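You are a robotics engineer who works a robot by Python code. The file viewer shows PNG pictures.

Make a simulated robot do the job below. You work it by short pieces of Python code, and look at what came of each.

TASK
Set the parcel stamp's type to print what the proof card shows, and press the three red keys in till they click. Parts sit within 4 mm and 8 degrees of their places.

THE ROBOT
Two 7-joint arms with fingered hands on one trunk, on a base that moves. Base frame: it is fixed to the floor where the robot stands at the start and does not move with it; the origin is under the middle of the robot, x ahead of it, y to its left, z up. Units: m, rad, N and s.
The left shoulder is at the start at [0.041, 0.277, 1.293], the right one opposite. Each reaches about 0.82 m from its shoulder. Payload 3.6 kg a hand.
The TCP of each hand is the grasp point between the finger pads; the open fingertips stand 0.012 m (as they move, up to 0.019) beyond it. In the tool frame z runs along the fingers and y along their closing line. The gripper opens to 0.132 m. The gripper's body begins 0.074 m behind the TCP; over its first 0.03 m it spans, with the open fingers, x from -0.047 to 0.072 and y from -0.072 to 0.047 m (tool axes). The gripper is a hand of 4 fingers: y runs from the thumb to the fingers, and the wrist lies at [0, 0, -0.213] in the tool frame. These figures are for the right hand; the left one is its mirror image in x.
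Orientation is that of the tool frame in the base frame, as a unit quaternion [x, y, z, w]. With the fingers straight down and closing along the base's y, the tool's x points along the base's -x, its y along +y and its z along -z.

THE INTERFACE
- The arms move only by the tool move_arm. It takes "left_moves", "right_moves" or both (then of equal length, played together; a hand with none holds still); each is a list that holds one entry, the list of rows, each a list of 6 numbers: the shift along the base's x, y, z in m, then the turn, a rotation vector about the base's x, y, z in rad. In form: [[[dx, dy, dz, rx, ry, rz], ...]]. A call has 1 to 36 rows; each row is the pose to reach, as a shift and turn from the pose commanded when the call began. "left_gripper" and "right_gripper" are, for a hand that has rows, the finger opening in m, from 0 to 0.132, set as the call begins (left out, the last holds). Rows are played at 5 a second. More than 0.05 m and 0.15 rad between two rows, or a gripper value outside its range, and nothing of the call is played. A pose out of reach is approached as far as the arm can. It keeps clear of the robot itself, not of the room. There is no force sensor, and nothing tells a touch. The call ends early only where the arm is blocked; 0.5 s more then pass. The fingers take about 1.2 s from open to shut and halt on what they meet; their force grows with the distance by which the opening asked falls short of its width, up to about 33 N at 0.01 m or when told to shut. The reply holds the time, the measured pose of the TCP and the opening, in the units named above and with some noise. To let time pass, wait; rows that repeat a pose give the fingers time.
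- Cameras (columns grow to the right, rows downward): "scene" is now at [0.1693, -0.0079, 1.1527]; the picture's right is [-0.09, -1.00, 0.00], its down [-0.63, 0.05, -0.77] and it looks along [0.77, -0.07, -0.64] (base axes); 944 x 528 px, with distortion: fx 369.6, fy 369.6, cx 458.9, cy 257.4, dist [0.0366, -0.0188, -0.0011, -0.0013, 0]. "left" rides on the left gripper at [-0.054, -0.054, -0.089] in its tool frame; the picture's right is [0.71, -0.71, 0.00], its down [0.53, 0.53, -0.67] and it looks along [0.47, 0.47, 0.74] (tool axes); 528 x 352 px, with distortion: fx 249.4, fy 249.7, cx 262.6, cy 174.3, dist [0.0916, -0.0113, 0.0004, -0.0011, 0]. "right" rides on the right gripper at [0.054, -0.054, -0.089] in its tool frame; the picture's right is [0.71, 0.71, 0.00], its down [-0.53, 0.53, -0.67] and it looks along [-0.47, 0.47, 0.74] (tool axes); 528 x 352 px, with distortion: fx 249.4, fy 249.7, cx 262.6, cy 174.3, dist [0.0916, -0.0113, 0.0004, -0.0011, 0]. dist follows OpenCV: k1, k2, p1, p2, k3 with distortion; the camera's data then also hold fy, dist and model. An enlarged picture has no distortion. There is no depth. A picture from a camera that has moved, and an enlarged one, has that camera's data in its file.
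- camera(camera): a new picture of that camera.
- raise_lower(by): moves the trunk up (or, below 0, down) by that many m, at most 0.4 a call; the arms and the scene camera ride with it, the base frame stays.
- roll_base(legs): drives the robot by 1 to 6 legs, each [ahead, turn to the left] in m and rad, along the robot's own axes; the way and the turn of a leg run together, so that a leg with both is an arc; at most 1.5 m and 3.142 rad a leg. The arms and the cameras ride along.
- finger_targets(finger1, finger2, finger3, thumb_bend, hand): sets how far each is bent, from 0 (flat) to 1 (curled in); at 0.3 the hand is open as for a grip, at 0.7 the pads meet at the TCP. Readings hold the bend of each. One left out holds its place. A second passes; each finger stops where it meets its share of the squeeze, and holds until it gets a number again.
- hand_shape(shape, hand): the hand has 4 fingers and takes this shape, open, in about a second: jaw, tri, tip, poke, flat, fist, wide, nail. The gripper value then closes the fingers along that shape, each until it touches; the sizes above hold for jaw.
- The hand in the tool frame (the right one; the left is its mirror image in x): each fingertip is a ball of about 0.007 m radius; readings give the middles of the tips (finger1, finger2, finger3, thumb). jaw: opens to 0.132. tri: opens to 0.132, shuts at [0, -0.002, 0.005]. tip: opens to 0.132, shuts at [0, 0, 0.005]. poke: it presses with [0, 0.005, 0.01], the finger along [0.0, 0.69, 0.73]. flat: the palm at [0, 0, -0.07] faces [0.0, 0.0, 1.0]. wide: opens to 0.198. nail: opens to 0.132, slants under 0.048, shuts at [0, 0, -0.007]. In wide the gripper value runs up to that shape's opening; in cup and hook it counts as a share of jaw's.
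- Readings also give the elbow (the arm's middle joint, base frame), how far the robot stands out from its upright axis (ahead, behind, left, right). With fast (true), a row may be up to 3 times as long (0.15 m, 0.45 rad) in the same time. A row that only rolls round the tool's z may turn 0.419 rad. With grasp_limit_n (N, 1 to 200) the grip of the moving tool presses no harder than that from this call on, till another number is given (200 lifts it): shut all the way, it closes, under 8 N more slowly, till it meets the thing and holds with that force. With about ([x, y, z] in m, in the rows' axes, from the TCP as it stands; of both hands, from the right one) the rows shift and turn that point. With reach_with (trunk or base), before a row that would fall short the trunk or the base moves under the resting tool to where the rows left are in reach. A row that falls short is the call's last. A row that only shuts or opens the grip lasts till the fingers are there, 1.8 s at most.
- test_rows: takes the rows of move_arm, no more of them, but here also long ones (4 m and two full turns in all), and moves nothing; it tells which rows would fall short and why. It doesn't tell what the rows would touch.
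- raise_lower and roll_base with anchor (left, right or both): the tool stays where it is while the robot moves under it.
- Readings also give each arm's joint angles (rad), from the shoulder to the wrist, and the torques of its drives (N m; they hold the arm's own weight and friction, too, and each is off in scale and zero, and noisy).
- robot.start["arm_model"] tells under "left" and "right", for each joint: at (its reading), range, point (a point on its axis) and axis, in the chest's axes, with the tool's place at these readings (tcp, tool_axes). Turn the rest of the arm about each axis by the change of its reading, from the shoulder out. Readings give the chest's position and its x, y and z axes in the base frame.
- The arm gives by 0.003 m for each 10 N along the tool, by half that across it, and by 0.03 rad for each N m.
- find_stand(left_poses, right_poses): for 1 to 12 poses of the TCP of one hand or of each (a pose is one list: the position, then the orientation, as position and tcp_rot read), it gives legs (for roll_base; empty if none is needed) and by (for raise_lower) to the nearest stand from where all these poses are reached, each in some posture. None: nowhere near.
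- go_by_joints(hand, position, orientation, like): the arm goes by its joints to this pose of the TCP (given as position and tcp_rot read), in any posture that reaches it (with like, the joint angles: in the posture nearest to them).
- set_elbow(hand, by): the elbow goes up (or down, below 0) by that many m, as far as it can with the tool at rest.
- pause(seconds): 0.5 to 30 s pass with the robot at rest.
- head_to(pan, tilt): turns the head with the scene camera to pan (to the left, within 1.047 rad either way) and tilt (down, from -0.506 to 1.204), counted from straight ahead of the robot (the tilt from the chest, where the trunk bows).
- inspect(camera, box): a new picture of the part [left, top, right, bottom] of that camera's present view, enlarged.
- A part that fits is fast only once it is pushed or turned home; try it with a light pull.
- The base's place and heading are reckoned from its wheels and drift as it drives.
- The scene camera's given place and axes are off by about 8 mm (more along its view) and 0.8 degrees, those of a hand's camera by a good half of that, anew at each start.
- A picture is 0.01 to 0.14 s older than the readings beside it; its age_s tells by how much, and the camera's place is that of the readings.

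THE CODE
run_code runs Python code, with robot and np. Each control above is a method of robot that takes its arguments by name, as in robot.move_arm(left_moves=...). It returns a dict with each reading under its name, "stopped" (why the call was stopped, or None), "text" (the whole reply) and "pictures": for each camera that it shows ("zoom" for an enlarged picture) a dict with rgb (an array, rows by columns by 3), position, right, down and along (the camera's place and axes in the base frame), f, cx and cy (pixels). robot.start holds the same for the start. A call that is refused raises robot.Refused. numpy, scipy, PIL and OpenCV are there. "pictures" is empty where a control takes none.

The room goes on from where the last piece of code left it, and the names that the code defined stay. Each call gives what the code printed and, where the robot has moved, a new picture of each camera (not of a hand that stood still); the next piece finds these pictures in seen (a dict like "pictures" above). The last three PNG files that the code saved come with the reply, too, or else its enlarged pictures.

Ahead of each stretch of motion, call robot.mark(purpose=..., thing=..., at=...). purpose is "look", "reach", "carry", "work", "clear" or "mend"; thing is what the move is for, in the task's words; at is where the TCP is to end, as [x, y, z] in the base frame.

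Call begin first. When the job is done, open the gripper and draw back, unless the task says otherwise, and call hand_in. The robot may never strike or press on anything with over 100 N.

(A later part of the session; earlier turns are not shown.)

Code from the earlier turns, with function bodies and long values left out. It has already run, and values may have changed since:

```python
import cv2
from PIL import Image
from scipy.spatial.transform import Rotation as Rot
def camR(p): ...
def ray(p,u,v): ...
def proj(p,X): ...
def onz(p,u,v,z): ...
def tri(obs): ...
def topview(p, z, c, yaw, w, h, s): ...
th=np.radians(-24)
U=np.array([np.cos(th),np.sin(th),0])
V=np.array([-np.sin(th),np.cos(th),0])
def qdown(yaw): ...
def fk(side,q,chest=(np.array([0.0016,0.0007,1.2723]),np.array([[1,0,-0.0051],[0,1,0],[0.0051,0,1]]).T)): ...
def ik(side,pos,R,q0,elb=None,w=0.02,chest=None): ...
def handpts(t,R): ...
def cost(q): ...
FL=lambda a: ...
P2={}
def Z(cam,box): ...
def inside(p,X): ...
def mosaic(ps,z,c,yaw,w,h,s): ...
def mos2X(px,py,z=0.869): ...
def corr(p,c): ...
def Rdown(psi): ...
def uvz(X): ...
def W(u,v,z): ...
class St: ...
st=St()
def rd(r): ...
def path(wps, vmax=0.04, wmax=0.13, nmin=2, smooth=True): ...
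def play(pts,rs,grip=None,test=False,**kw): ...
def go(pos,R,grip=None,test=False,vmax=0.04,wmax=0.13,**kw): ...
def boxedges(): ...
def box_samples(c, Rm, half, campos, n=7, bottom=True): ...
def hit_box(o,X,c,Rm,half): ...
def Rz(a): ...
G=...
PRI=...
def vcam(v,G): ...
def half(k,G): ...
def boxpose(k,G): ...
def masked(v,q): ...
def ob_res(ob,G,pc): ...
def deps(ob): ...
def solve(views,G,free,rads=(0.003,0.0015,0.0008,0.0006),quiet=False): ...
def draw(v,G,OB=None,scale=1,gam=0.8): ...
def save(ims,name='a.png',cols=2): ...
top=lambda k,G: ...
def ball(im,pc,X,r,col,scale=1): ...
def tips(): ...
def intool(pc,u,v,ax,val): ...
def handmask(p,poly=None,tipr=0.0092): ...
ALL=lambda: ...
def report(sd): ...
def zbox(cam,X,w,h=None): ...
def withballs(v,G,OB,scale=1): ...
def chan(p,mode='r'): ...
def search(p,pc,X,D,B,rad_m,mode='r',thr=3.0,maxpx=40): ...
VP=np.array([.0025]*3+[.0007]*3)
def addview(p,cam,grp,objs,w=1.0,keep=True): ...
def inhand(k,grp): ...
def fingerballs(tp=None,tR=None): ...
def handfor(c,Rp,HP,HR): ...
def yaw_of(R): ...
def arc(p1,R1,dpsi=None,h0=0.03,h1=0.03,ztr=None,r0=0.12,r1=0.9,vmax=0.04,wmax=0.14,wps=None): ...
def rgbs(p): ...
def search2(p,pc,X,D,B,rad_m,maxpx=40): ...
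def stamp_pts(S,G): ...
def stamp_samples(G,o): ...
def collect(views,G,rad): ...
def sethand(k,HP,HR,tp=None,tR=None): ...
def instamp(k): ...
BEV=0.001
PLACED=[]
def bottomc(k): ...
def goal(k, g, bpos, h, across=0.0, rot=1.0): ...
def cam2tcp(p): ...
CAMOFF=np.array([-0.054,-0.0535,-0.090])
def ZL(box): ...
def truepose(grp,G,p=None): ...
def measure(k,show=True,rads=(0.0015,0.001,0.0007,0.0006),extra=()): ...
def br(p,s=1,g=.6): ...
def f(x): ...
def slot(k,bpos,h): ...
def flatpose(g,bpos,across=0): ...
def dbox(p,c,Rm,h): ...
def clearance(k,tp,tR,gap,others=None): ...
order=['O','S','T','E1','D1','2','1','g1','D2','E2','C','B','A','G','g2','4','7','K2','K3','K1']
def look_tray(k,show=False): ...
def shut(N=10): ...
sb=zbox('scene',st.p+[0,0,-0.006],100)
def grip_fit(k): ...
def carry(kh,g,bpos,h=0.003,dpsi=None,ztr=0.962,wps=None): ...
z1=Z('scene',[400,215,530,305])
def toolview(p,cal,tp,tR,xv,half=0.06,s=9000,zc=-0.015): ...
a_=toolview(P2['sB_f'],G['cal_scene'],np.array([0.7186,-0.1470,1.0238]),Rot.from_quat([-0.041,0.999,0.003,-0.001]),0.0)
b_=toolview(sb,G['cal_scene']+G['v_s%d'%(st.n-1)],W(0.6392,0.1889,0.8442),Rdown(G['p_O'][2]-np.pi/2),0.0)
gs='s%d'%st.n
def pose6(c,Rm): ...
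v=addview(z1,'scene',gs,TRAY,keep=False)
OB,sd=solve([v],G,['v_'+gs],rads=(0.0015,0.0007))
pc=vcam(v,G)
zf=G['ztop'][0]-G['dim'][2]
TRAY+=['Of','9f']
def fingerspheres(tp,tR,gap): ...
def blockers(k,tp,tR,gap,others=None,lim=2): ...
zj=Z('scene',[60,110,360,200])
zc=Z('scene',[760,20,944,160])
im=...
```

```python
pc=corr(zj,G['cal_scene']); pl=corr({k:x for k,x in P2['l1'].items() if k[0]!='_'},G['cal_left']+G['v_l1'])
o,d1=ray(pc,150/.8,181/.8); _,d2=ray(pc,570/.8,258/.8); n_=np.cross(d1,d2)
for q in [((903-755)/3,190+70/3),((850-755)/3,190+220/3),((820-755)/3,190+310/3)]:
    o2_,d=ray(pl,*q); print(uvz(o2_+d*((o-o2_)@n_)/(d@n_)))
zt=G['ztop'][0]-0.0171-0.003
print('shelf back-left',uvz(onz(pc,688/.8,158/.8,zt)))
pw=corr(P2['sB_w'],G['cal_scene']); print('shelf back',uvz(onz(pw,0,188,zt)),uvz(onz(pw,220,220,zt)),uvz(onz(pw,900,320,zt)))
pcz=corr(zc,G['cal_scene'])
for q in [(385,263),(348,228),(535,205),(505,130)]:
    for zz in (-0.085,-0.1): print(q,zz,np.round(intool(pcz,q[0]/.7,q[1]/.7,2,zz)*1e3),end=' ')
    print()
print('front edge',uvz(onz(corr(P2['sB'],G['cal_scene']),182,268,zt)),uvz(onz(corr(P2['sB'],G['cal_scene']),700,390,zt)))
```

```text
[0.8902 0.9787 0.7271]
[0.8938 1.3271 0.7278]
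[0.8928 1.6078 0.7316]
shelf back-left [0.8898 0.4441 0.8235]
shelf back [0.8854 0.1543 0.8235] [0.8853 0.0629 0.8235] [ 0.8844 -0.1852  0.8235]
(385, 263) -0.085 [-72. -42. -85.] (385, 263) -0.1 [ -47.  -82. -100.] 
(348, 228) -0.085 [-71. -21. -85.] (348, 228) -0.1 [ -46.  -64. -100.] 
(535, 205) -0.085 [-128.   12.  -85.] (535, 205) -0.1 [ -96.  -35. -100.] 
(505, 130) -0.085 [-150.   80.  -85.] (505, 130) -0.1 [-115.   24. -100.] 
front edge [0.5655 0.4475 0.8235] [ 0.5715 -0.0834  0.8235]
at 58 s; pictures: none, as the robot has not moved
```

```python
WALL=0.889
def clear_min(k,tp,tR,gap,others=None):
    res={}
    xs=G['stamp']; cs_=np.r_[xs[:2],xs[3]-0.05]; Rs=Rz(xs[2]); bx={j:boxpose(j,G) for j in (TRAY if others is None else others) if j!=k}
    for p,rr,n in fingerspheres(tp,tR,gap):
        for j,(c,Rm,h) in bx.items():
            if np.linalg.norm(c-p)>0.04+rr: continue
            d=dbox(p,c,Rm,h)
            if j[0] not in 'Kg': d=min(d,dbox(p,c+Rm[:,2]*0.002,Rm,h*[0.7,0.8,1]))
            res[(n,j)]=min(res.get((n,j),1),d-rr)
        res[(n,'wall')]=min(res.get((n,'wall'),1),WALL-p@U-rr)
        res[(n,'stamp')]=min(res.get((n,'stamp'),1),dbox(p,cs_,Rs,np.array([0.079,0.079,0.044]))-rr,dbox(p,cs_,Rs,np.array([0.07,0.07,0.05]))-rr)
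        if n=='side': res[(n,'floor')]=min(res.get((n,'floor'),1),p[2]-rr-(G['ztop'][0]-0.0171+0.005))
    s=sorted(res.items(),key=lambda a:a[1]); return s[0][1],['%s-%s %.1f'%(*k_,v*1e3) for k_,v in s[:3]]
def plan_grasp(k,psi,dz,gap):
    best=None
    for ty in (0,1.5,-1.5,3,-3,4.5,-4.5):
        for dy in (0,0.001,-0.001):
            for dx in (0,0.001,-0.001):
                R=Rdown(psi)*Rot.from_euler('y',np.radians(ty)); p=top(k,G)+[0,0,dz]+Rdown(psi).apply([dx,dy,0])+Rdown(psi).apply([0,0,0.004])-R.apply([0,0,0.004])
                m,l=clear_min(k,p,R,gap); sc=min(m,0.0035)-0.0003*abs(ty)-0.5*abs(dx)-0.4*abs(dy)
                if best is None or sc>best[0]+1e-6: best=(sc,p,R,l,(ty,dx,dy))
    print('grasp',k,'psi',round(np.degrees(psi)),best[4],best[3]); return best[1],best[2]
def approach(k,psi,dz=-0.0005,gap=0.029,ztr=0.962,thing=None,wps=None,dpsi=None):
    st.thing=thing or 'type piece '+k.rstrip('12') if len(k)>1 else 'type piece '+k
    if thing: st.thing=thing
    p,R=plan_grasp(k,psi,dz,gap); st.gp,st.gR=p,R
    robot.mark(purpose='reach',thing=st.thing,at=FL(p))
    pts,rs=arc(p+[0,0,0.02],R,ztr=ztr,dpsi=(psi-yaw_of(st.cR)) if dpsi is None else dpsi,wps=wps); t=play(pts,rs,test=True)['text']
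    if not t.startswith('every row'): print(t); raise Exception('reach')
    r=play(pts,rs,grip=gap)
    tp,tR=look_tray(k); tp=0.7*tp+0.3*st.p
    r=go(st.cp+(p-tp),st.cR,vmax=0.012); tp,tR=look_tray(k); print('   off the plan (tool) mm',np.round(tR.inv().apply(tp-p)*1e3,1)); return r
def psiA(k): return (G['p_'+k][2]-np.pi/2+np.pi)%(2*np.pi)-np.pi
r=approach('B',psiA('B'))
r=shut(4)
kh=grip_fit('B')
robot.mark(purpose='carry',thing=st.thing,at=FL(slot(-1,0.008,0)[0]))
r=go(st.cp+[0,0,0.008],st.cR,vmax=0.004); print(r['left_fingertips'])
r=robot.pause(seconds=1.5); rd(r); print(r['left_finger_gap'],r['left_fingertips'])
sa=ZL([190,95,340,195]); sb=zbox('scene',st.p+[0,0,-0.006],110)
save([draw(st.gv[0],G,st.gOB,1.0,0.6),br(sa,1.0),br(sb,.68)],'a.png',cols=3)
```

```text
grasp B psi 64 (0, 0.001, 0) ['side-C 1.2', 'side-D2 3.1', 'side-floor 13.1']
t 63.4 uvz [0.6133 0.2778 0.8628] err mm [-1.1  1.9 -0.3] rot mrad [-3.  2. -2.] gap 0.0286 
n 300 median |r| 0.64 inl 0.92
true-reading mm [ 1.2 -2.1 -0.4] piece top in tool [-1.3  0.1 18.8]
t 64.3 uvz [0.6156 0.2762 0.8447] err mm [1.  0.7 1.1] rot mrad [-4.  1. -3.] gap 0.0286 
n 207 median |r| 0.67 inl 0.9
true-reading mm [-0.2 -1.  -0.8] piece top in tool [-1.7  1.   0.3]
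   off the plan (tool) mm [ 0.7 -1.  -0.8]
shut t 65.4 gap 0.017 [[-0.092, -0.0001, -0.006], [0.0004, 0.0163, 0.0047], [0.0917, -0.0008, -0.0056], [0.0003, -0.0154, 0.0058]] [0.6137 0.2768 0.8436]
n 429 median |r| 0.68 inl 0.92
in hand mm [-2.4  0.2  7.5] turn about tool xyz deg [ 0.3  0.9 -0.9]
t 66.5 uvz [0.6143 0.2751 0.8521] err mm [-0.3 -0.4  0.5] rot mrad [-4.  1. -3.] gap 0.0151 
[[-0.0858, 0.0002, -0.0003], [-0.0005, 0.0161, 0.0065], [0.0853, 0.0005, -0.0013], [0.0003, -0.0154, 0.0058]]
0.0151 [[-0.0831, -0.0006, 0.0], [-0.0005, 0.0161, 0.0065], [0.0853, 0.0005, -0.0013], [0.0003, -0.0154, 0.0058]]
at 68 s; pictures: scene, left, a.png
```

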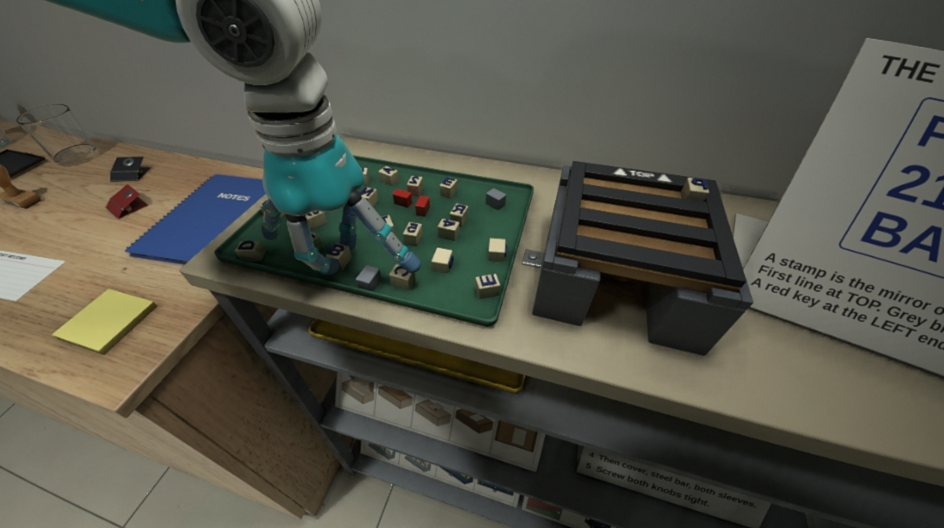

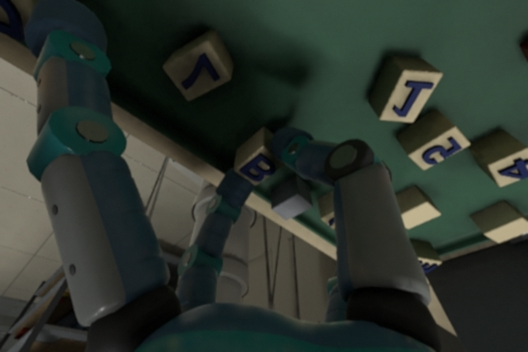

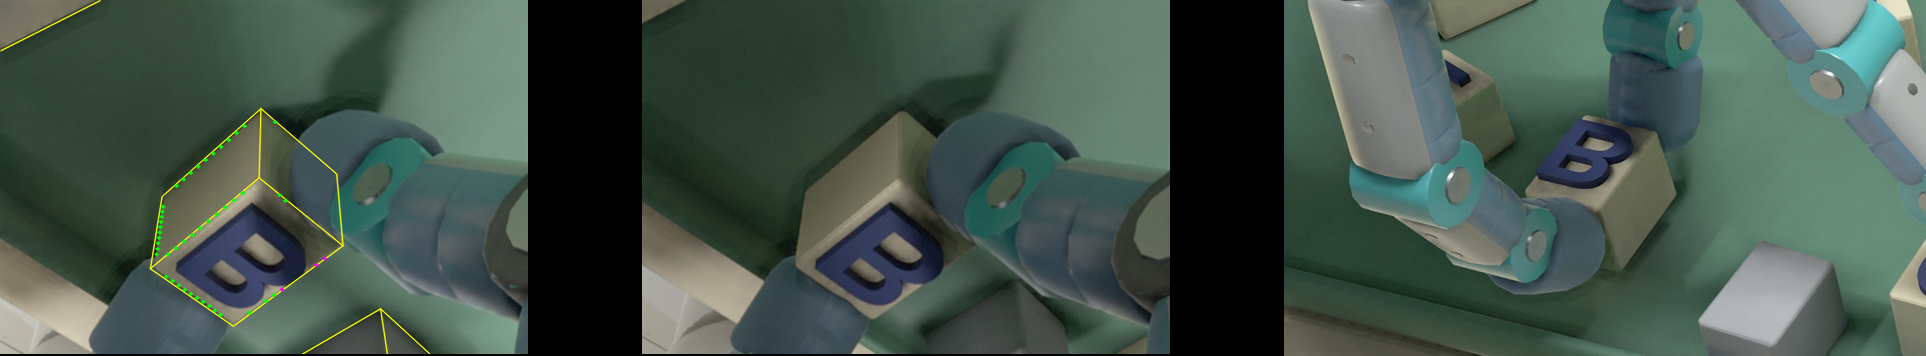

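```python
G['p_Pz']=flatpose(1,0.0105); PRI['p_Pz']=(G['p_Pz'].copy(),np.array([.003,.003,.0003,.02,.01,.01]))
st.HP=st.HP+[0,0,0.0002]
r=carry(kh,-1,0.0095,h=0.0035,dpsi=-3.1); print(r['left_fingertips'],r['left_joint angles'])
st.vl=np.array([.001,.001,-.001,-.0005,.0,.0])
measure(kh,extra=['Pz'],rads=(0.002,0.0012,0.0008,0.0006)); instamp('Pz'); print('true-cmd',uvz(truepose(st.gl,G)[0]-st.cp)*1e3)
```

```text
t 73.6 uvz [ 0.6482 -0.0594  0.9331] err mm [ 1.6 -0.1 -0.3] rot mrad [-2.  1. -0.] gap 0.0147 
[[-0.0831, -0.0006, 0.0], [-0.0005, 0.0161, 0.0065], [0.0859, -0.0002, -0.0012], [0.0003, -0.0154, 0.0058]] [1.391, 0.206, -1.477, 1.248, -1.712, 1.307, -1.681]
n 502 median |r| 0.27 inl 0.95
in hand mm [-2.4  0.7  8.8] turn about tool xyz deg [ 0.5 -0.6  0.4]
Bh groove -1 bottom centre: across 2.18, from right end 8.19, over ribs 0.82 mm; tilt(u,v),yaw deg [-1.6  0.1 -1.5]
   view corr [-0.3  1.6 -1.4 -0.5 -0.7  0.7] pts [52, 40, 47, 40]
Pz groove 1 bottom centre: across 0.08, from right end 9.83, over ribs -7.56 mm; tilt(u,v),yaw deg [-0.2  0.1  0. ]
true-cmd [ 1.7364 -1.069  -1.6166]
at 74 s; pictures: scene, left, a.png
```

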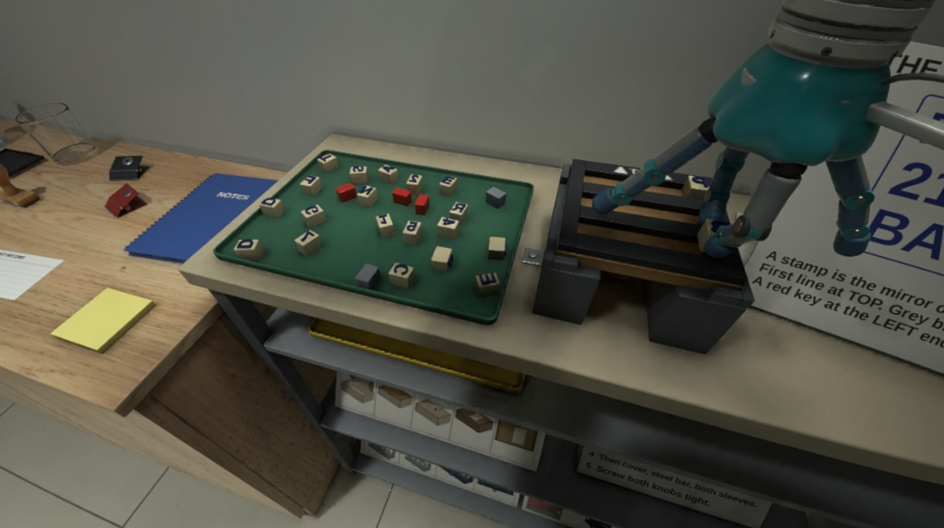

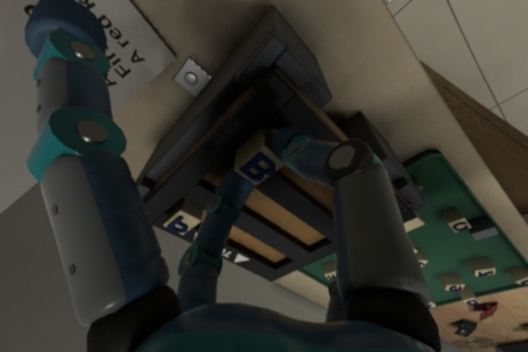

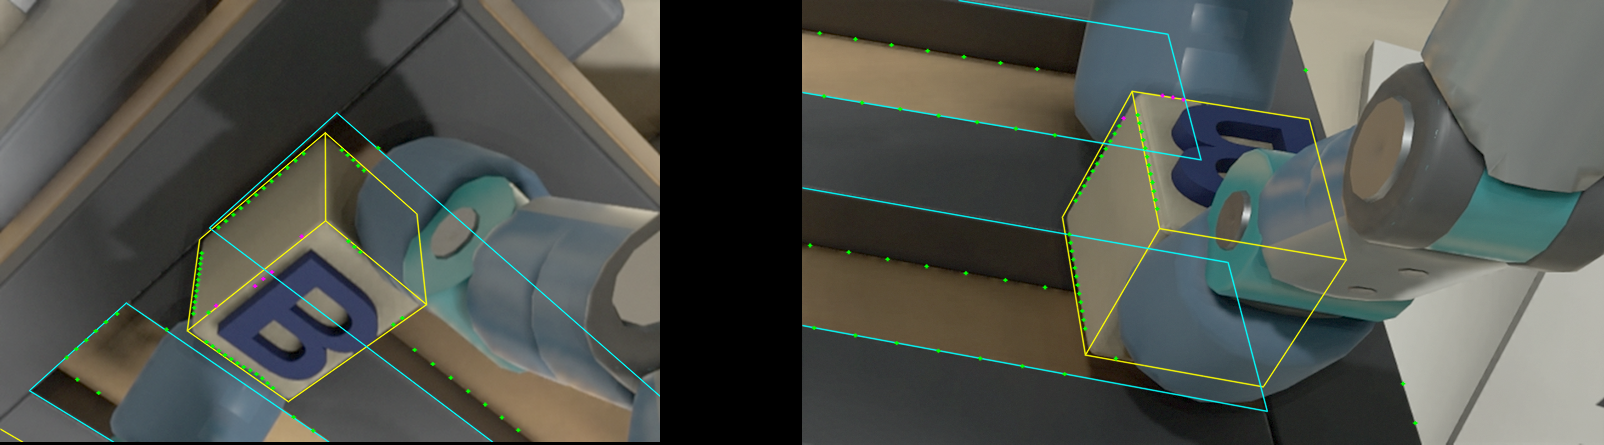

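```python
def align(kh,g,bpos,h=0.001,tol=0.00045,tries=3,first=True,tolv=(0.0007,0.0012)):
    for i in range(tries):
        o,rv=st.last
        good=abs(o[0])<tol and -tolv[0]<o[1]-bpos<tolv[1] and abs(rv[2])<0.022 and abs(rv[1])<0.06 and abs(rv[0])<0.05
        if good: return True
        r=go(*goal(kh,g,bpos,h if o[2]>h+0.0005 or o[2]<0.0004 else o[2],rot=1.0 if np.abs(rv).max()>0.012 else 0)); st.last=measure(kh)
    o,rv=st.last; return abs(o[0])<tol and -tolv[0]<o[1]-bpos<tolv[1]
def insert(kh,g,depth=0.0025):
    o,rv=st.last; r=go(st.cp+[0,0,-(o[2]+depth)]-Rz(G['stamp'][2])[:,0]*o[0]*0.5,st.cR,vmax=0.002); st.last=measure(kh); return st.last
st.last=instamp(kh)
ok=align(kh,-1,0.0089); print(ok)
if ok: insert(kh,-1)
```

```text
Bh groove -1 bottom centre: across 2.18, from right end 8.19, over ribs 0.82 mm; tilt(u,v),yaw deg [-1.6  0.1 -1.5]
t 74.4 uvz [ 0.6438 -0.0588  0.933 ] err mm [-0.5  0.2 -0.5] rot mrad [ 1. -0. -4.] gap 0.0147 
n 534 median |r| 0.32 inl 0.92
in hand mm [-2.3  0.8  9. ] turn about tool xyz deg [ 0.4 -0.3  0.3]
Bh groove -1 bottom centre: across -0.76, from right end 10.68, over ribs 1.26 mm; tilt(u,v),yaw deg [ 0.5 -0.2  0.1]
   view corr [ 1.4  1.9 -0.1 -0.3  0.2  1.3] pts [62, 42, 56, 41]
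t 75.0 uvz [ 0.6452 -0.0622  0.9335] err mm [ 0.1 -1.3 -0. ] rot mrad [ 2.  1. -5.] gap 0.0147 
n 510 median |r| 0.32 inl 0.95
in hand mm [-2.4  0.7  8.9] turn about tool xyz deg [ 0.4 -0.5  0.4]
Bh groove -1 bottom centre: across -0.43, from right end 8.22, over ribs 1.58 mm; tilt(u,v),yaw deg [ 0.3 -0.1 -0.1]
   view corr [ 1.3 -0.3  0.2  0.9  0.1  1.2] pts [50, 42, 48, 41]
True
t 76.1 uvz [ 0.6445 -0.0603  0.9298] err mm [-0.7  0.6  0.4] rot mrad [ 1. -0. -5.] gap 0.0146 
n 436 median |r| 0.29 inl 0.97
in hand mm [-2.3  0.9  8.4] turn about tool xyz deg [-0.4 -2.2  0.4]
Bh groove -1 bottom centre: across -0.62, from right end 8.21, over ribs -0.82 mm; tilt(u,v),yaw deg [-1.4 -0.8 -0.1]
   view corr [ 0.   1.6 -0.6 -0.7  0.3  0.1] pts [39, 28, 28, 27]
at 76 s; pictures: scene, a.png
```

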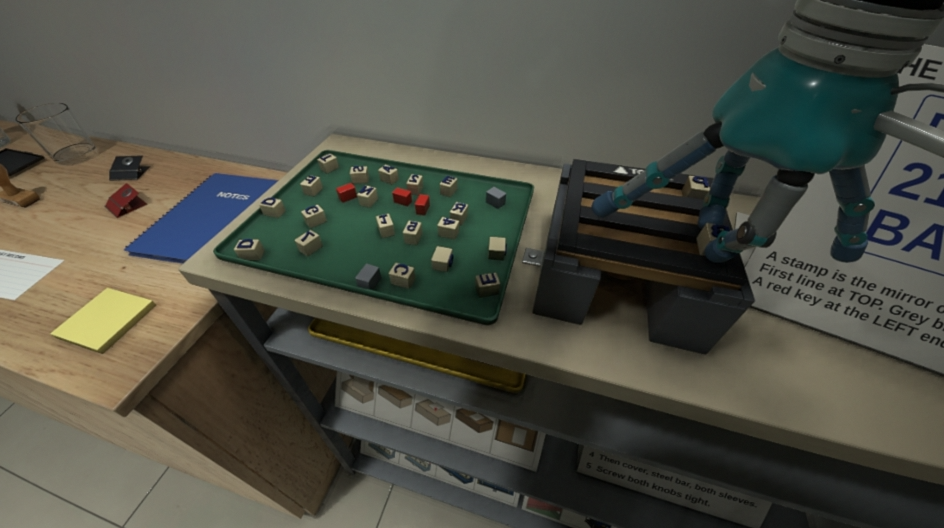

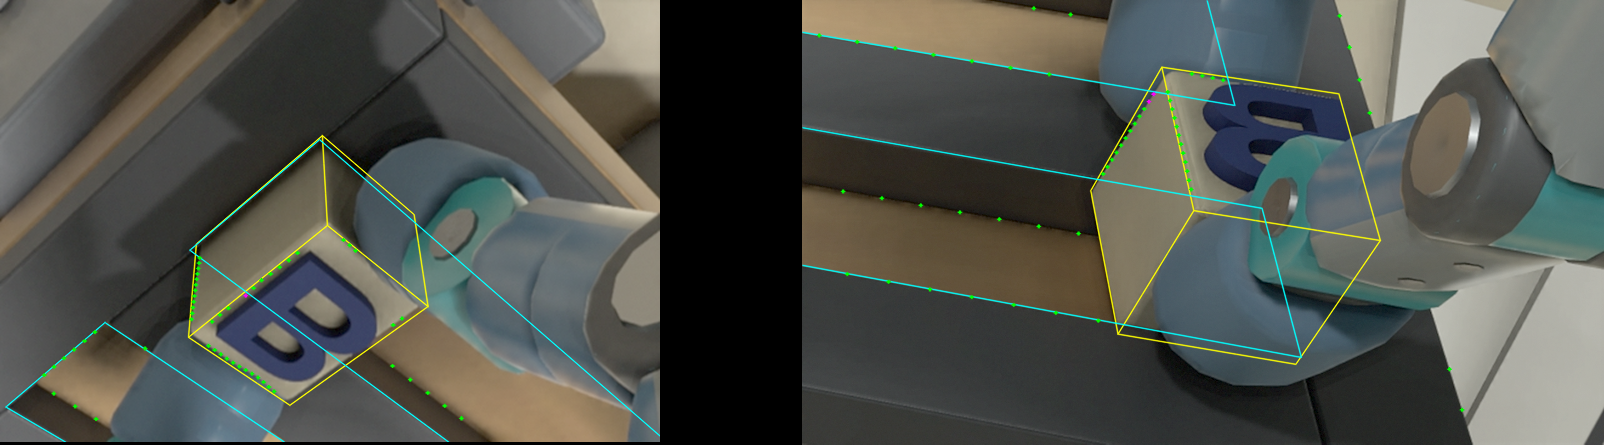

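```python
p=st.cp+W(0.0006,0.0014,0.0)
r=play([p+[0,0,0.0018],p+[0,0,0.0018],p+[0,0,0.0005],p+[0,0,-0.0008]],[st.cR]*4); print(r['left_joint torques'],r['left_fingertips']); st.last=measure(kh)
```

```text
t 77.3 uvz [ 0.6461 -0.0602  0.929 ] err mm [ 0.3 -0.8  0.4] rot mrad [ 2.  1. -5.] gap 0.0146 
[12.19, 3.71, 5.56, -0.36, -0.22, -0.06, -0.04] [[-0.0831, -0.0006, 0.0], [-0.0005, 0.0161, 0.0065], [0.087, 0.0004, -0.0022], [0.0003, -0.0154, 0.0058]]
n 436 median |r| 0.27 inl 0.97
in hand mm [-2.3  0.7  8.6] turn about tool xyz deg [ 0.3 -3.4  0.4]
Bh groove -1 bottom centre: across 0.24, from right end 9.81, over ribs -1.43 mm; tilt(u,v),yaw deg [-2.6 -0.1 -0. ]
   view corr [ 0.7 -0.6 -0.6  0.2  0.8  0. ] pts [37, 27, 28, 27]
at 77 s; pictures: scene, a.png
```

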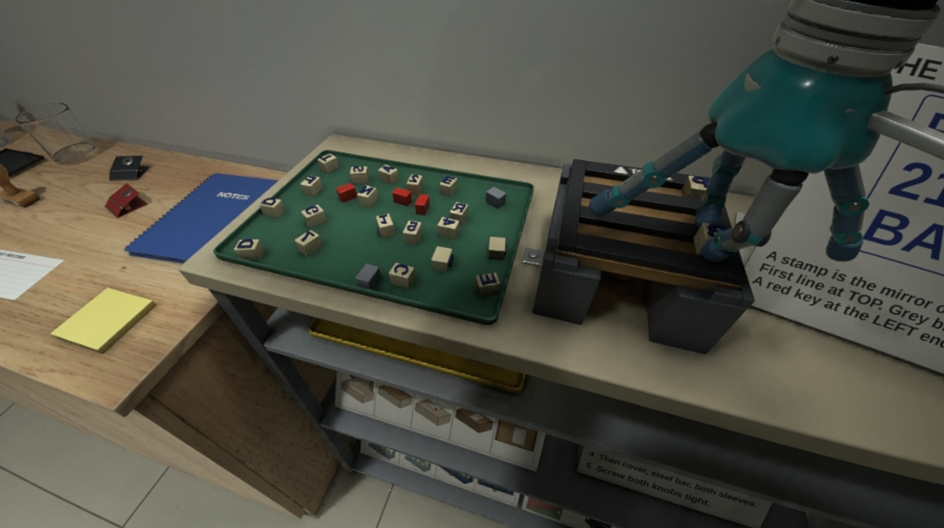

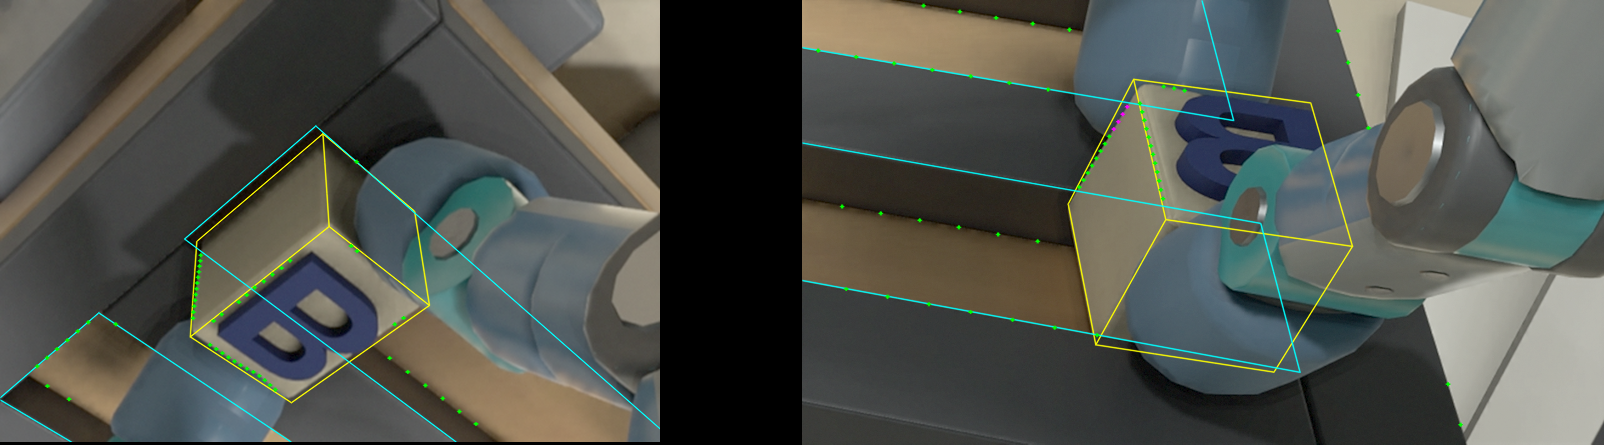

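```python
def seat(k,g,bpos,show=True):
    # fit the placed pieces with the scene camera and the hand camera
    st.n+=1; gl,gs='l%d'%st.n,'s%d'%st.n
    if k is not None:
        G['p_'+k]=flatpose(g,bpos); PLACED.append(k)
    objs=['stamp']+PLACED; vs=[addview(ZL([190,85,350,195]),'left',gl,objs,keep=False),addview(ZL([150,0,498,232]),'left',gl,objs,keep=False)]
    G['v_'+gl]=st.vl.copy()*0.6; PRI['v_'+gl]=(st.vl.copy()*0.6,VP)
    vs+=[addview(zbox('scene',G['p_'+PLACED[-1]][:3]+[0,0,0.005],110),'scene',gs,objs,keep=False),addview(Z('scene',[545,140,765,300]),'scene',gs,objs,keep=False)]
    FB=fingerballs(*truepose(gl,G))
    for v in vs: v['balls']=FB; v['n']=12; v['mask']=handmask(v['p'],st.poly) if v['cam']=='left' else None
    row=[j for j in PLACED if abs((G['p_'+j][:3]-G['p_'+PLACED[-1]][:3])@U)<0.015]
    for j in row: PRI['p_'+j]=(G['p_'+j].copy(),np.array([.002,.002,.001,.02,.02,.02]))
    OB,sd=solve(vs,G,['p_'+j for j in row]+['v_'+gl,'v_'+gs],rads=(0.002,0.0012,0.0007,0.0006))
    res=[instamp(j) for j in row]
    if show: save([draw(vs[0],G,OB,1.1,0.6),draw(vs[2],G,OB,0.75,0.6)],'a.png')
    return res[-1]
def release(kh,g,gap=0.027,up=0.0):
    robot.mark(purpose='clear',thing=st.thing,at=FL(st.p+[0,0,0.03]))
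    r=robot.move_arm(left_moves=[[[0,0,up,0,0,0]]],left_gripper=gap); st.cp=st.cp+[0,0,up]; rd(r); print('open t',r['t'],r['left_finger_gap'],r['left_fingertips'])
    return seat(kh[:-1]+'z',g,st.last[0][1])
release(kh,-1)
```

```text
open t 78.8 0.0277 [[-0.0965, -0.0002, -0.0092], [0.0001, 0.0198, 0.0052], [0.093, 0.0008, -0.0064], [0.0003, -0.0215, 0.0053]]
n 420 median |r| 0.25 inl 0.95
Bz groove -1 bottom centre: across 0.46, from right end 10.05, over ribs -7.00 mm; tilt(u,v),yaw deg [-0.1 -2.  -0.7]
at 79 s; pictures: scene, left, a.png
```

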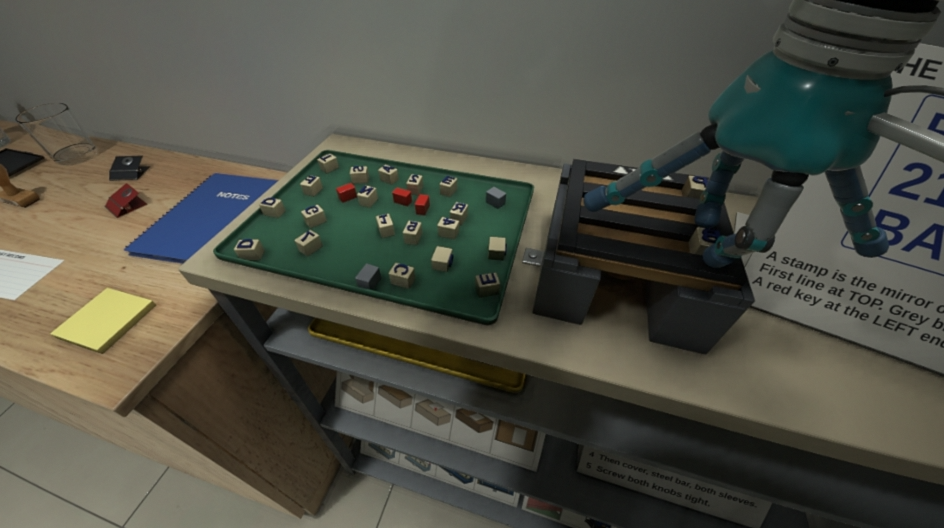

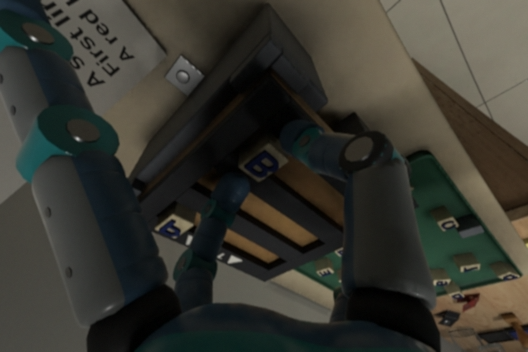

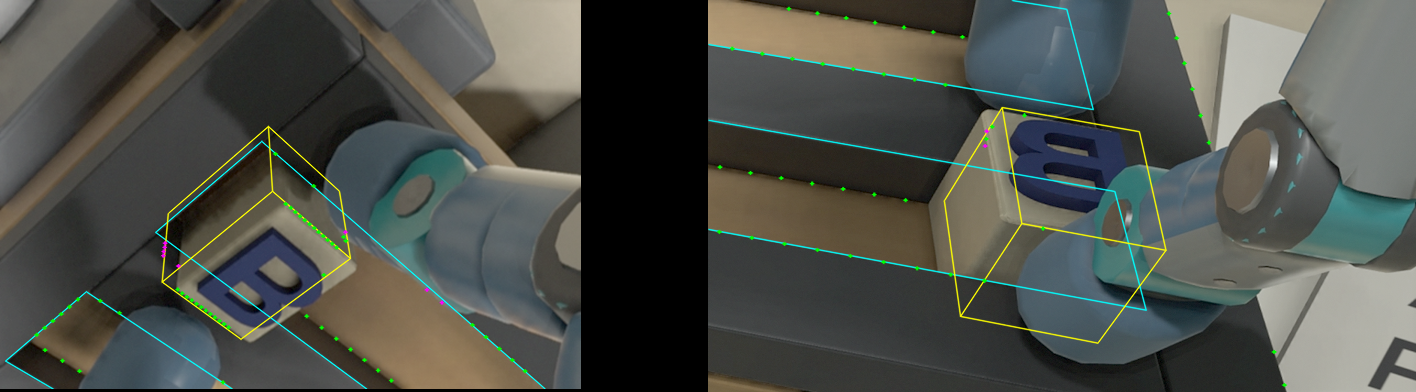

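```python
import inspect as _i
def groove_hidden(X,o):
    x=G['stamp']; Lg,Wg,pit=G['sdim'][:3]; c0=np.array([x[0],x[1],x[3]]); Rs=Rz(x[2]); loc=(X-c0)@Rs; ol=(o-c0)@Rs
    low=(np.abs(loc[:,0])<0.07)&(np.abs(loc[:,1])<0.07)&(loc[:,2]<0.0004)
    Q=loc+(ol-loc)*((0.0004-loc[:,2])/(ol[2]-loc[:,2]))[:,None]; g=np.round(loc[:,0]/pit)
    return low&~((np.abs(Q[:,0]-g*pit)<Wg/2-0.0006)&(np.abs(Q[:,1])<Lg/2-0.0006))
def collect(views,G,rad):
    OB=[]
    for v in views:
        pc=vcam(v,G); o=pc['position']; boxes={k:boxpose(k,G) for k in v['objs'] if k!='stamp'}
        for k in v.get('only') or v['objs']:
            if k=='stamp':
                S,D,B,I=stamp_samples(G,o); X=stamp_pts(S,G); N=None
            else:
                c,Rm,h=boxes[k]
                if (c-o)@np.array(pc['along'])<0.02 or inside(pc,c)[0]<-30: continue
                S,N,D,B,I=box_samples(c,Rm,h,o,n=v.get('n',7),bottom=v.get('bottom',True)); X=c+(S*(h-BEV)+BEV*N)@Rm.T; D=D@Rm.T;B=B@Rm.T
            fr=(X-o)@np.array(pc['along'])>0.03
            if fr.sum()<3: continue
            S,D,B,I,X=S[fr],D[fr],B[fr],I[fr],X[fr]; N=None if N is None else N[fr]
            q,n,ok,sc,ci,co=search2(v['p'],pc,X,D,B,rad)
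            if k=='stamp':
                ok&=np.where(I==1,(ci[:,0]>1.35*ci[:,2])&(ci[:,0]>co[:,0]+3)&(co[:,2]<co[:,0]*1.25+3),(co.mean(1)>ci.mean(1)+4)&(ci[:,2]<ci[:,0]*1.3+3))
            else:
                good=(lambda c_: c_[:,0]>1.5*c_[:,1]) if k[0]=='K' else (lambda c_:(c_[:,2]<1.35*c_[:,0]+2)&(c_[:,1]<1.2*c_[:,0]+2)&(c_[:,0]<1.25*c_[:,2]+2)) if k[0]=='g' else (lambda c_:(c_[:,0]>c_[:,2]*1.05)&(c_[:,1]<1.15*c_[:,0]+1)&(c_[:,0]<1.3*c_[:,1]+2))
                ok&=good(ci)&np.where(I==1,good(co),True)
            ok&=~masked(v,q)
            for cpos,rr in v.get('balls',[]):
                d=X-o; L_=np.linalg.norm(d,axis=1); d=d/L_[:,None]; t=(cpos-o)@d.T
                ok&=~((np.linalg.norm(cpos-o-d*t[:,None],axis=1)<rr)&(t<L_+0.002))
            for j,(c2,R2,h2) in boxes.items():
                if j!=k and (k=='stamp' or np.linalg.norm(c2-c)<0.06): ok&=~hit_box(o,X,c2+[0,0,0.0008],R2,h2+([0.0005,0.0005,0.0015] if k=='stamp' else [0,-0.0002,0.0012]))
            if k!='stamp':
                if k[0] not in 'Kg': ok&=~(hit_box(o,X+(o-X)*0.002,c+Rm[:,2]*(h[2]+0.0012),Rm,np.array([0.0072,0.0062,0.0008]))&(S[:,2]==1)&(I==0))
                ok&=~groove_hidden(X,o)
            if ok.sum()>0: OB.append(dict(v=v,k=k,S=S[ok],N=None if N is None else N[ok],q=q[ok],n=n[ok],sig=np.hypot(0.35,sc[ok]*0.00012),con=np.linalg.norm(ci-co,axis=1)[ok],sc=sc[ok]))
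    return OB
def scan(k,vs,dirv,offs):
    x0=G['p_'+k].copy(); sc=[]
    for v in vs: v['only']=[k]
    for d in offs:
        G['p_'+k]=x0.copy(); G['p_'+k][:3]+=dirv*d; s_=0
        for ob in collect(vs,G,0.0005):
            r_=ob_res(ob,G,vcam(ob['v'],G))*ob['sig']/ob['sc']; s_+=np.sum(np.sqrt(ob['con'])*np.exp(-0.5*(r_/0.0003)**2))
        sc.append(s_)
    for v in vs: v['only']=None
    d=offs[int(np.argmax(sc))]; G['p_'+k]=x0.copy(); G['p_'+k][:3]+=dirv*d; return d
ROW={1:['Pz'],0:[],-1:['Bz']}
def bpos_of(k):
    x=G['stamp']; return (Rz(x[2]).T@(G['p_'+k][:3]-np.array([x[0],x[1],x[3]])))[1]+G['sdim'][0]/2
def wid(k): return G['dim'][3] if k[0]=='K' else G['dim'][1]
def pack(g,limit):
    # model of pushing: the row's left face cannot be beyond limit
    for j in ROW[g][::-1]:
        b=min(bpos_of(j),limit-wid(j)/2); b=max(b,sum(wid(i) for i in ROW[g][:ROW[g].index(j)])+wid(j)/2); G['p_'+j]=flatpose(g,b); limit=b-wid(j)/2
def seat(k,g,bpos,show=True):
    st.n+=1; gl,gs='l%d'%st.n,'s%d'%st.n
    if k not in PLACED:
        G['p_'+k]=flatpose(g,bpos); PLACED.append(k); ROW[g].append(k)
    objs=['stamp']+PLACED; vs=[addview(ZL([190,85,350,195]),'left',gl,objs,keep=False),addview(ZL([150,0,498,232]),'left',gl,objs,keep=False)]
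    G['v_'+gl]=st.vl.copy()*0.6; PRI['v_'+gl]=(st.vl.copy()*0.6,VP)
    vs+=[addview(zbox('scene',G['p_'+k][:3]+[0,0,0.005],110),'scene',gs,objs,keep=False),addview(Z('scene',[545,140,765,300]),'scene',gs,objs,keep=False)]
    FB=fingerballs(*truepose(gl,G))
    for v in vs: v['balls']=FB; v['n']=12; v['mask']=handmask(v['p'],st.poly) if v['cam']=='left' else None; v['only']=['stamp']
    solve(vs,G,['v_'+gl,'v_'+gs],rads=(0.002,0.001,0.0006),quiet=True)
    G['p_'+k]=flatpose(g,bpos); d=scan(k,[vs[0],vs[2]],Rz(G['stamp'][2])[:,1],np.arange(-0.003,0.0061,0.0004))
    PRI['p_'+k]=(G['p_'+k].copy(),np.array([.001,.001,.001,.02,.02,.02]))
    OB,sd=solve(vs,G,['p_'+k],rads=(0.0008,0.0006),quiet=True); res=instamp(k); print('   pts',[sum(len(o['r']) for o in OB if o['v'] is v and o['k']==k) for v in vs])
    if show: save([draw(vs[0],G,OB,1.0,0.6),draw(vs[2],G,OB,0.68,0.6)],'a.png')
    G['p_'+k]=flatpose(g,res[0][1],np.clip(res[0][0],-.0004,.0004)); return res
seat('Bz',-1,0.010); Image.open('a.png').save('b.png')
G['p_C'][:2]+=W(0,0.004,0)[:2]
def shut(N=4,g=0.0155):
    r=robot.move_arm(left_moves=[[[0,0,0,0,0,0]]],left_gripper=g,grasp_limit_n=N); rd(r); print('shut t',r['t'],'gap',r['left_finger_gap'],r['left_fingertips']); return r
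r=approach('A',psiA('A'),gap=0.028)
save([draw(st.tv[0],G,st.tOB,1.0,0.6),br(zbox('scene',st.p+[0,0,-0.006],110),.68)],'a.png')
```

```text
Bz groove -1 bottom centre: across -0.06, from right end 12.22, over ribs -7.48 mm; tilt(u,v),yaw deg [-0.5 -0.1 -1.2]
   pts [64, 0, 38, 0]
grasp A psi -40 (0, 0, 0) ['pinch-2 0.5', 'pinch-S 0.7', 'side-wall 7.1']
t 82.5 uvz [0.7851 0.2966 0.8628] err mm [ 1.5  2.5 -0.3] rot mrad [-2.  6. -2.] gap 0.0283 
n 332 median |r| 0.76 inl 0.86
true-reading mm [-1.2 -2.7 -0.6] piece top in tool [ 0.3  0.3 18.7]
t 83.3 uvz [0.7816 0.2924 0.8445] err mm [-1.5 -1.2  0.7] rot mrad [-2.  4. -2.] gap 0.0283 
n 241 median |r| 0.57 inl 0.86
true-reading mm [ 0.6  0.3 -1. ] piece top in tool [-1.   1.8 -0.1]
   off the plan (tool) mm [ 1.  -1.8 -0.4]
at 83 s; pictures: scene, left, b.png, a.png
```

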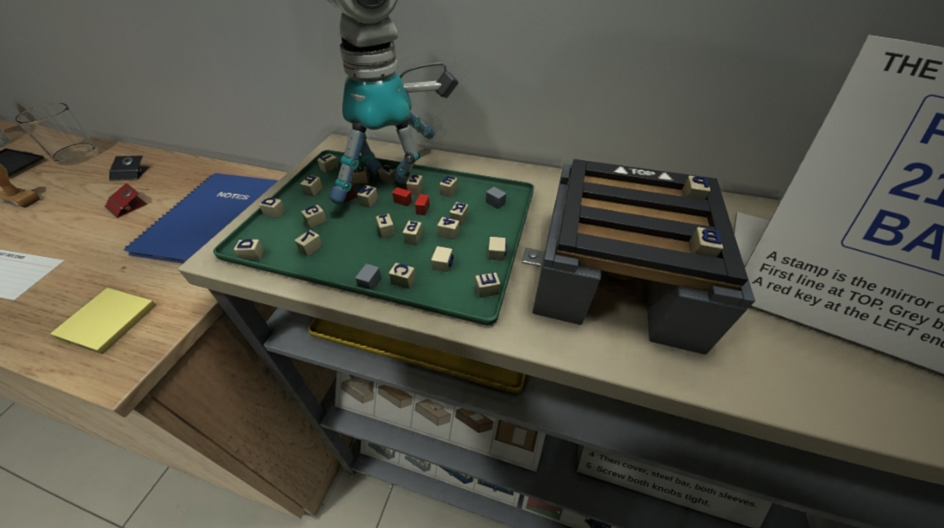

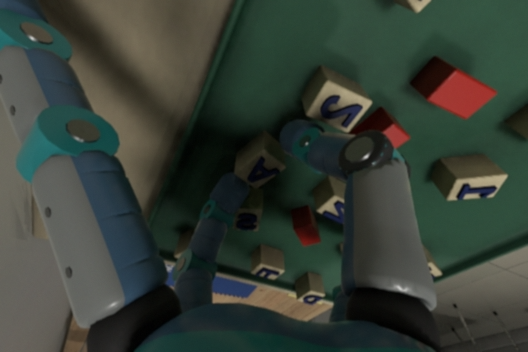

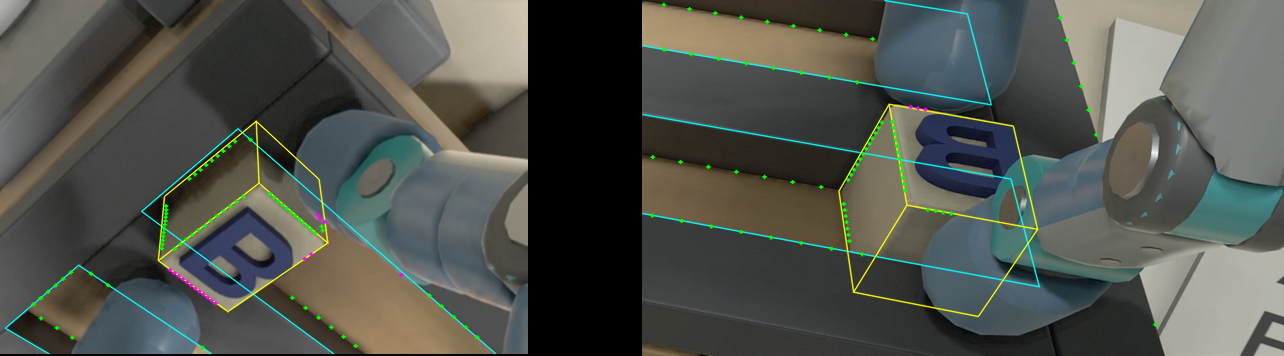

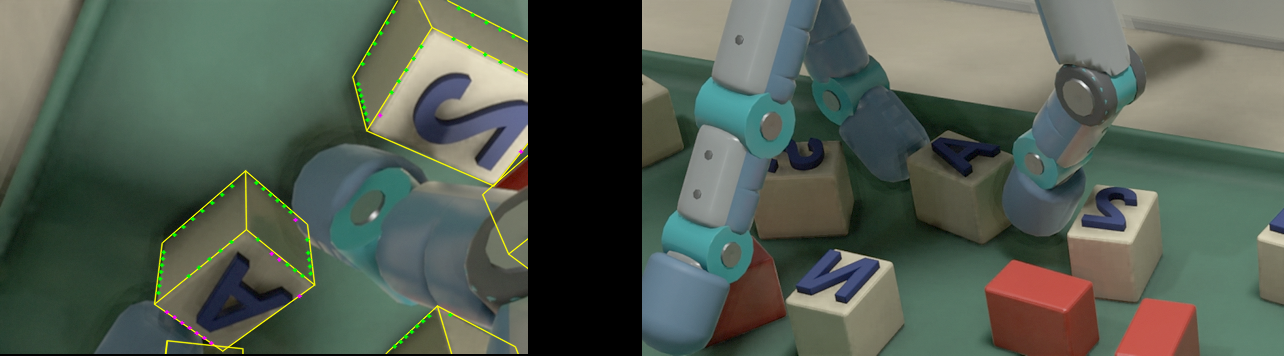

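```python
def ZL(box):
    p=Z('left',box); p['position']=0.55*(st.cp+st.cR.apply(CAMOFF))+0.25*(st.p+st.R.apply(CAMOFF))+0.2*np.array(p['position']); st.lastL=p; return p
def approach(k,psi,dz=-0.0005,gap=0.029,ztr=0.962,thing=None,wps=None,dpsi=None):
    st.thing=thing or 'type piece '+k[0]
    p,R=plan_grasp(k,psi,dz,gap); st.gp,st.gR=p,R
    robot.mark(purpose='reach',thing=st.thing,at=FL(p))
    pts,rs=arc(p+[0,0,0.02],R,ztr=ztr,dpsi=(psi-yaw_of(st.cR)) if dpsi is None else dpsi,wps=wps); t=play(pts,rs,test=True)['text']
    if not t.startswith('every row'): print(t); raise Exception('reach')
    r=play(pts,rs,grip=gap)
    tp,tR=look_tray(k); tp=0.75*tp+0.25*st.cp
    r=go(st.cp+(p-tp),st.cR,vmax=0.012); tp,tR=look_tray(k); st.goff=tR.inv().apply(tp-p); print('   off the plan (tool) mm',np.round(st.goff*1e3,1)); return r
def leftface(g): return (bpos_of(ROW[g][-1])+wid(ROW[g][-1])/2) if ROW[g] else 0.0
def packed(g): return sum(wid(j) for j in ROW[g])
def hover(kh,g,dpsi=None,h=0.0045,margin=0.003,wps=None):
    b=min(leftface(g)+wid(kh)/2+margin,G['sdim'][0]+0.004)
    r=carry(kh,g,b,h=h,dpsi=dpsi,wps=wps); print('   gap',r['left_finger_gap'],r['left_fingertips'],'q7',r['left_joint angles'][6])
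    if abs(r['left_fingertips'][1][1]-r['left_fingertips'][3][1])<0.028: raise Exception('lost')
    st.vl=np.array([.001,.001,-.001,-.0003,.0,.0007]); st.last=measure(kh,rads=(0.0025,0.0015,0.001,0.0006)); print('   true-cmd',np.round(uvz(truepose(st.gl,G)[0]-st.cp)*1e3,1))
r=shut()
kh=grip_fit('A')
hover(kh,-1)
```

```text
shut t 84.4 gap 0.0201 [[-0.0899, 0.0006, -0.0034], [0.0003, 0.0152, 0.005], [0.0889, 0.0, -0.0035], [-0.0004, -0.0147, 0.006]]
n 583 median |r| 0.64 inl 0.88
in hand mm [-1.2  0.7  7. ] turn about tool xyz deg [-0.5 -2.1 -0.4]
t 87.9 uvz [ 0.6457 -0.0388  0.933 ] err mm [-0.8  0.3 -0.8] rot mrad [ 2.  4. -3.] gap 0.0201 
   gap 0.0201 [[-0.0828, 0.0004, 0.0008], [0.0003, 0.0152, 0.005], [0.0891, 0.0008, -0.0029], [-0.0004, -0.0147, 0.006]] q7 -1.674
n 662 median |r| 0.5 inl 0.91
in hand mm [-1.4  0.8  7.1] turn about tool xyz deg [-1.7 -0.5 -0.6]
Ah groove -1 bottom centre: across -0.43, from right end 32.49, over ribs 3.68 mm; tilt(u,v),yaw deg [ 1.9 -0.9 -0.1]
   view corr [ 1.8  1.1 -0.8  0.8 -0.2  0.6] pts [53, 47, 55, 46]
   true-cmd [-0.6  1.1 -0.8]
at 88 s; pictures: scene, left, a.png
```

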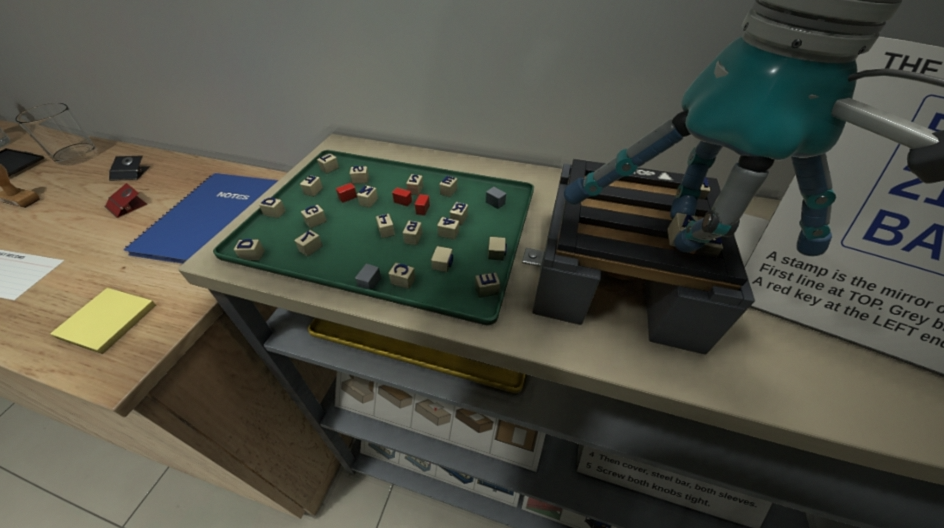

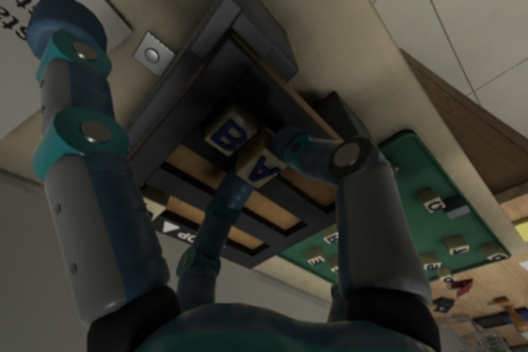

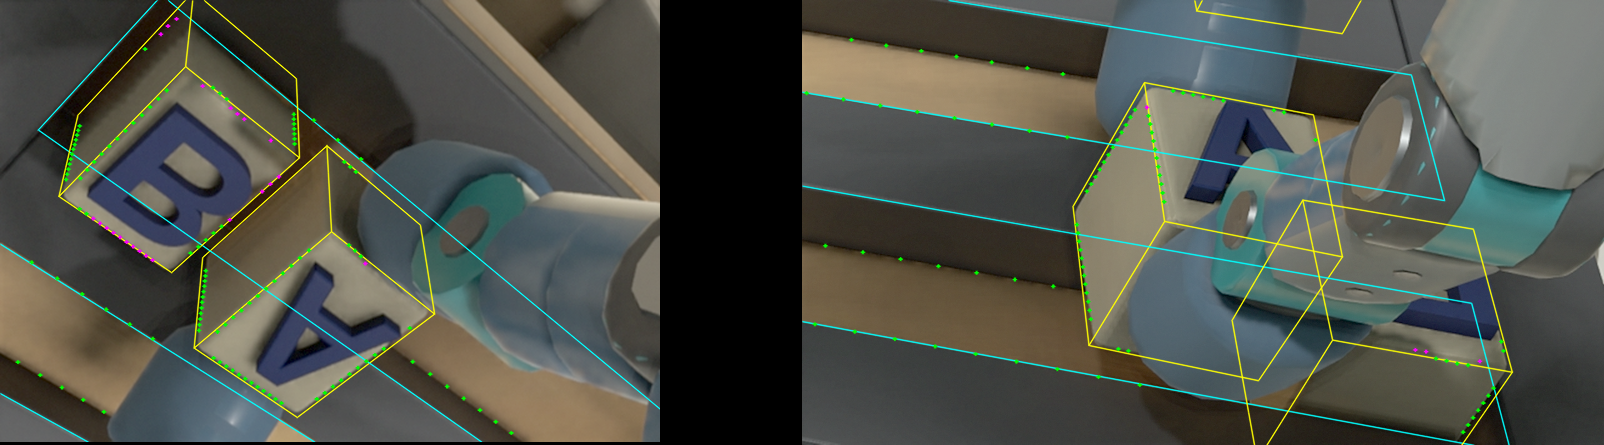

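```python
def slide(kh,g,slack=0.0006,h=0.0012):
    b=packed(g)+wid(kh)/2+slack; p,R=goal(kh,g,b,h); Rs=Rz(G['stamp'][2]); d=p-st.cp; dv=(d@Rs[:,1])*Rs[:,1]
    n=max(int(np.ceil(np.linalg.norm(dv)/0.004)),1); p0=st.cp+d-dv
    pts=[p0+dv*0.15]+[p0+dv*(0.15+0.85*(i+1)/n) for i in range(n)]
    play(pts,[R]*len(pts)); pack(g,b-wid(kh)/2); st.last=measure(kh); return b
def insert(kh,g,depth=0.0025,dv=0.0):
    o,rv=st.last; Rs=Rz(G['stamp'][2]); lat=-Rs[:,0]*o[0]*0.8+Rs[:,1]*dv; dz=np.array([0,0,-(o[2]+depth)])
    play([st.cp+lat+dz*0.1,st.cp+lat+dz*0.55,st.cp+lat+dz],[st.cR]*3); st.last=measure(kh); return st.last
b=slide(kh,-1)
o,rv=st.last
if abs(o[0])<0.0009 and o[2]>0: insert(kh,-1,dv=0.0003)
```

```text
t 88.7 uvz [ 0.6465 -0.0447  0.9307] err mm [-0.6  1.6 -0.6] rot mrad [ 4.  0. -4.] gap 0.0201 
n 608 median |r| 0.43 inl 0.88
in hand mm [-1.2  1.   7.4] turn about tool xyz deg [-2.1 -0.3 -0.5]
Ah groove -1 bottom centre: across 0.56, from right end 24.97, over ribs 0.35 mm; tilt(u,v),yaw deg [ 0.3 -0.7 -0.2]
   view corr [-1.7  0.   0.6  0.8 -0.8  1. ] pts [47, 46, 44, 46]
t 89.6 uvz [ 0.6465 -0.0463  0.9277] err mm [-0.1 -0.3 -0.8] rot mrad [ 4.  0. -4.] gap 0.0199 
n 566 median |r| 0.37 inl 0.88
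in hand mm [-1.3  1.1  7.5] turn about tool xyz deg [-2.  -1.1 -0.5]
Ah groove -1 bottom centre: across 0.26, from right end 24.35, over ribs -1.56 mm; tilt(u,v),yaw deg [-0.5 -0.7 -0.4]
   view corr [ 0.6  2.2 -2.3  1.2 -0.2 -0. ] pts [31, 44, 30, 44]
at 90 s; pictures: scene, left, a.png
```

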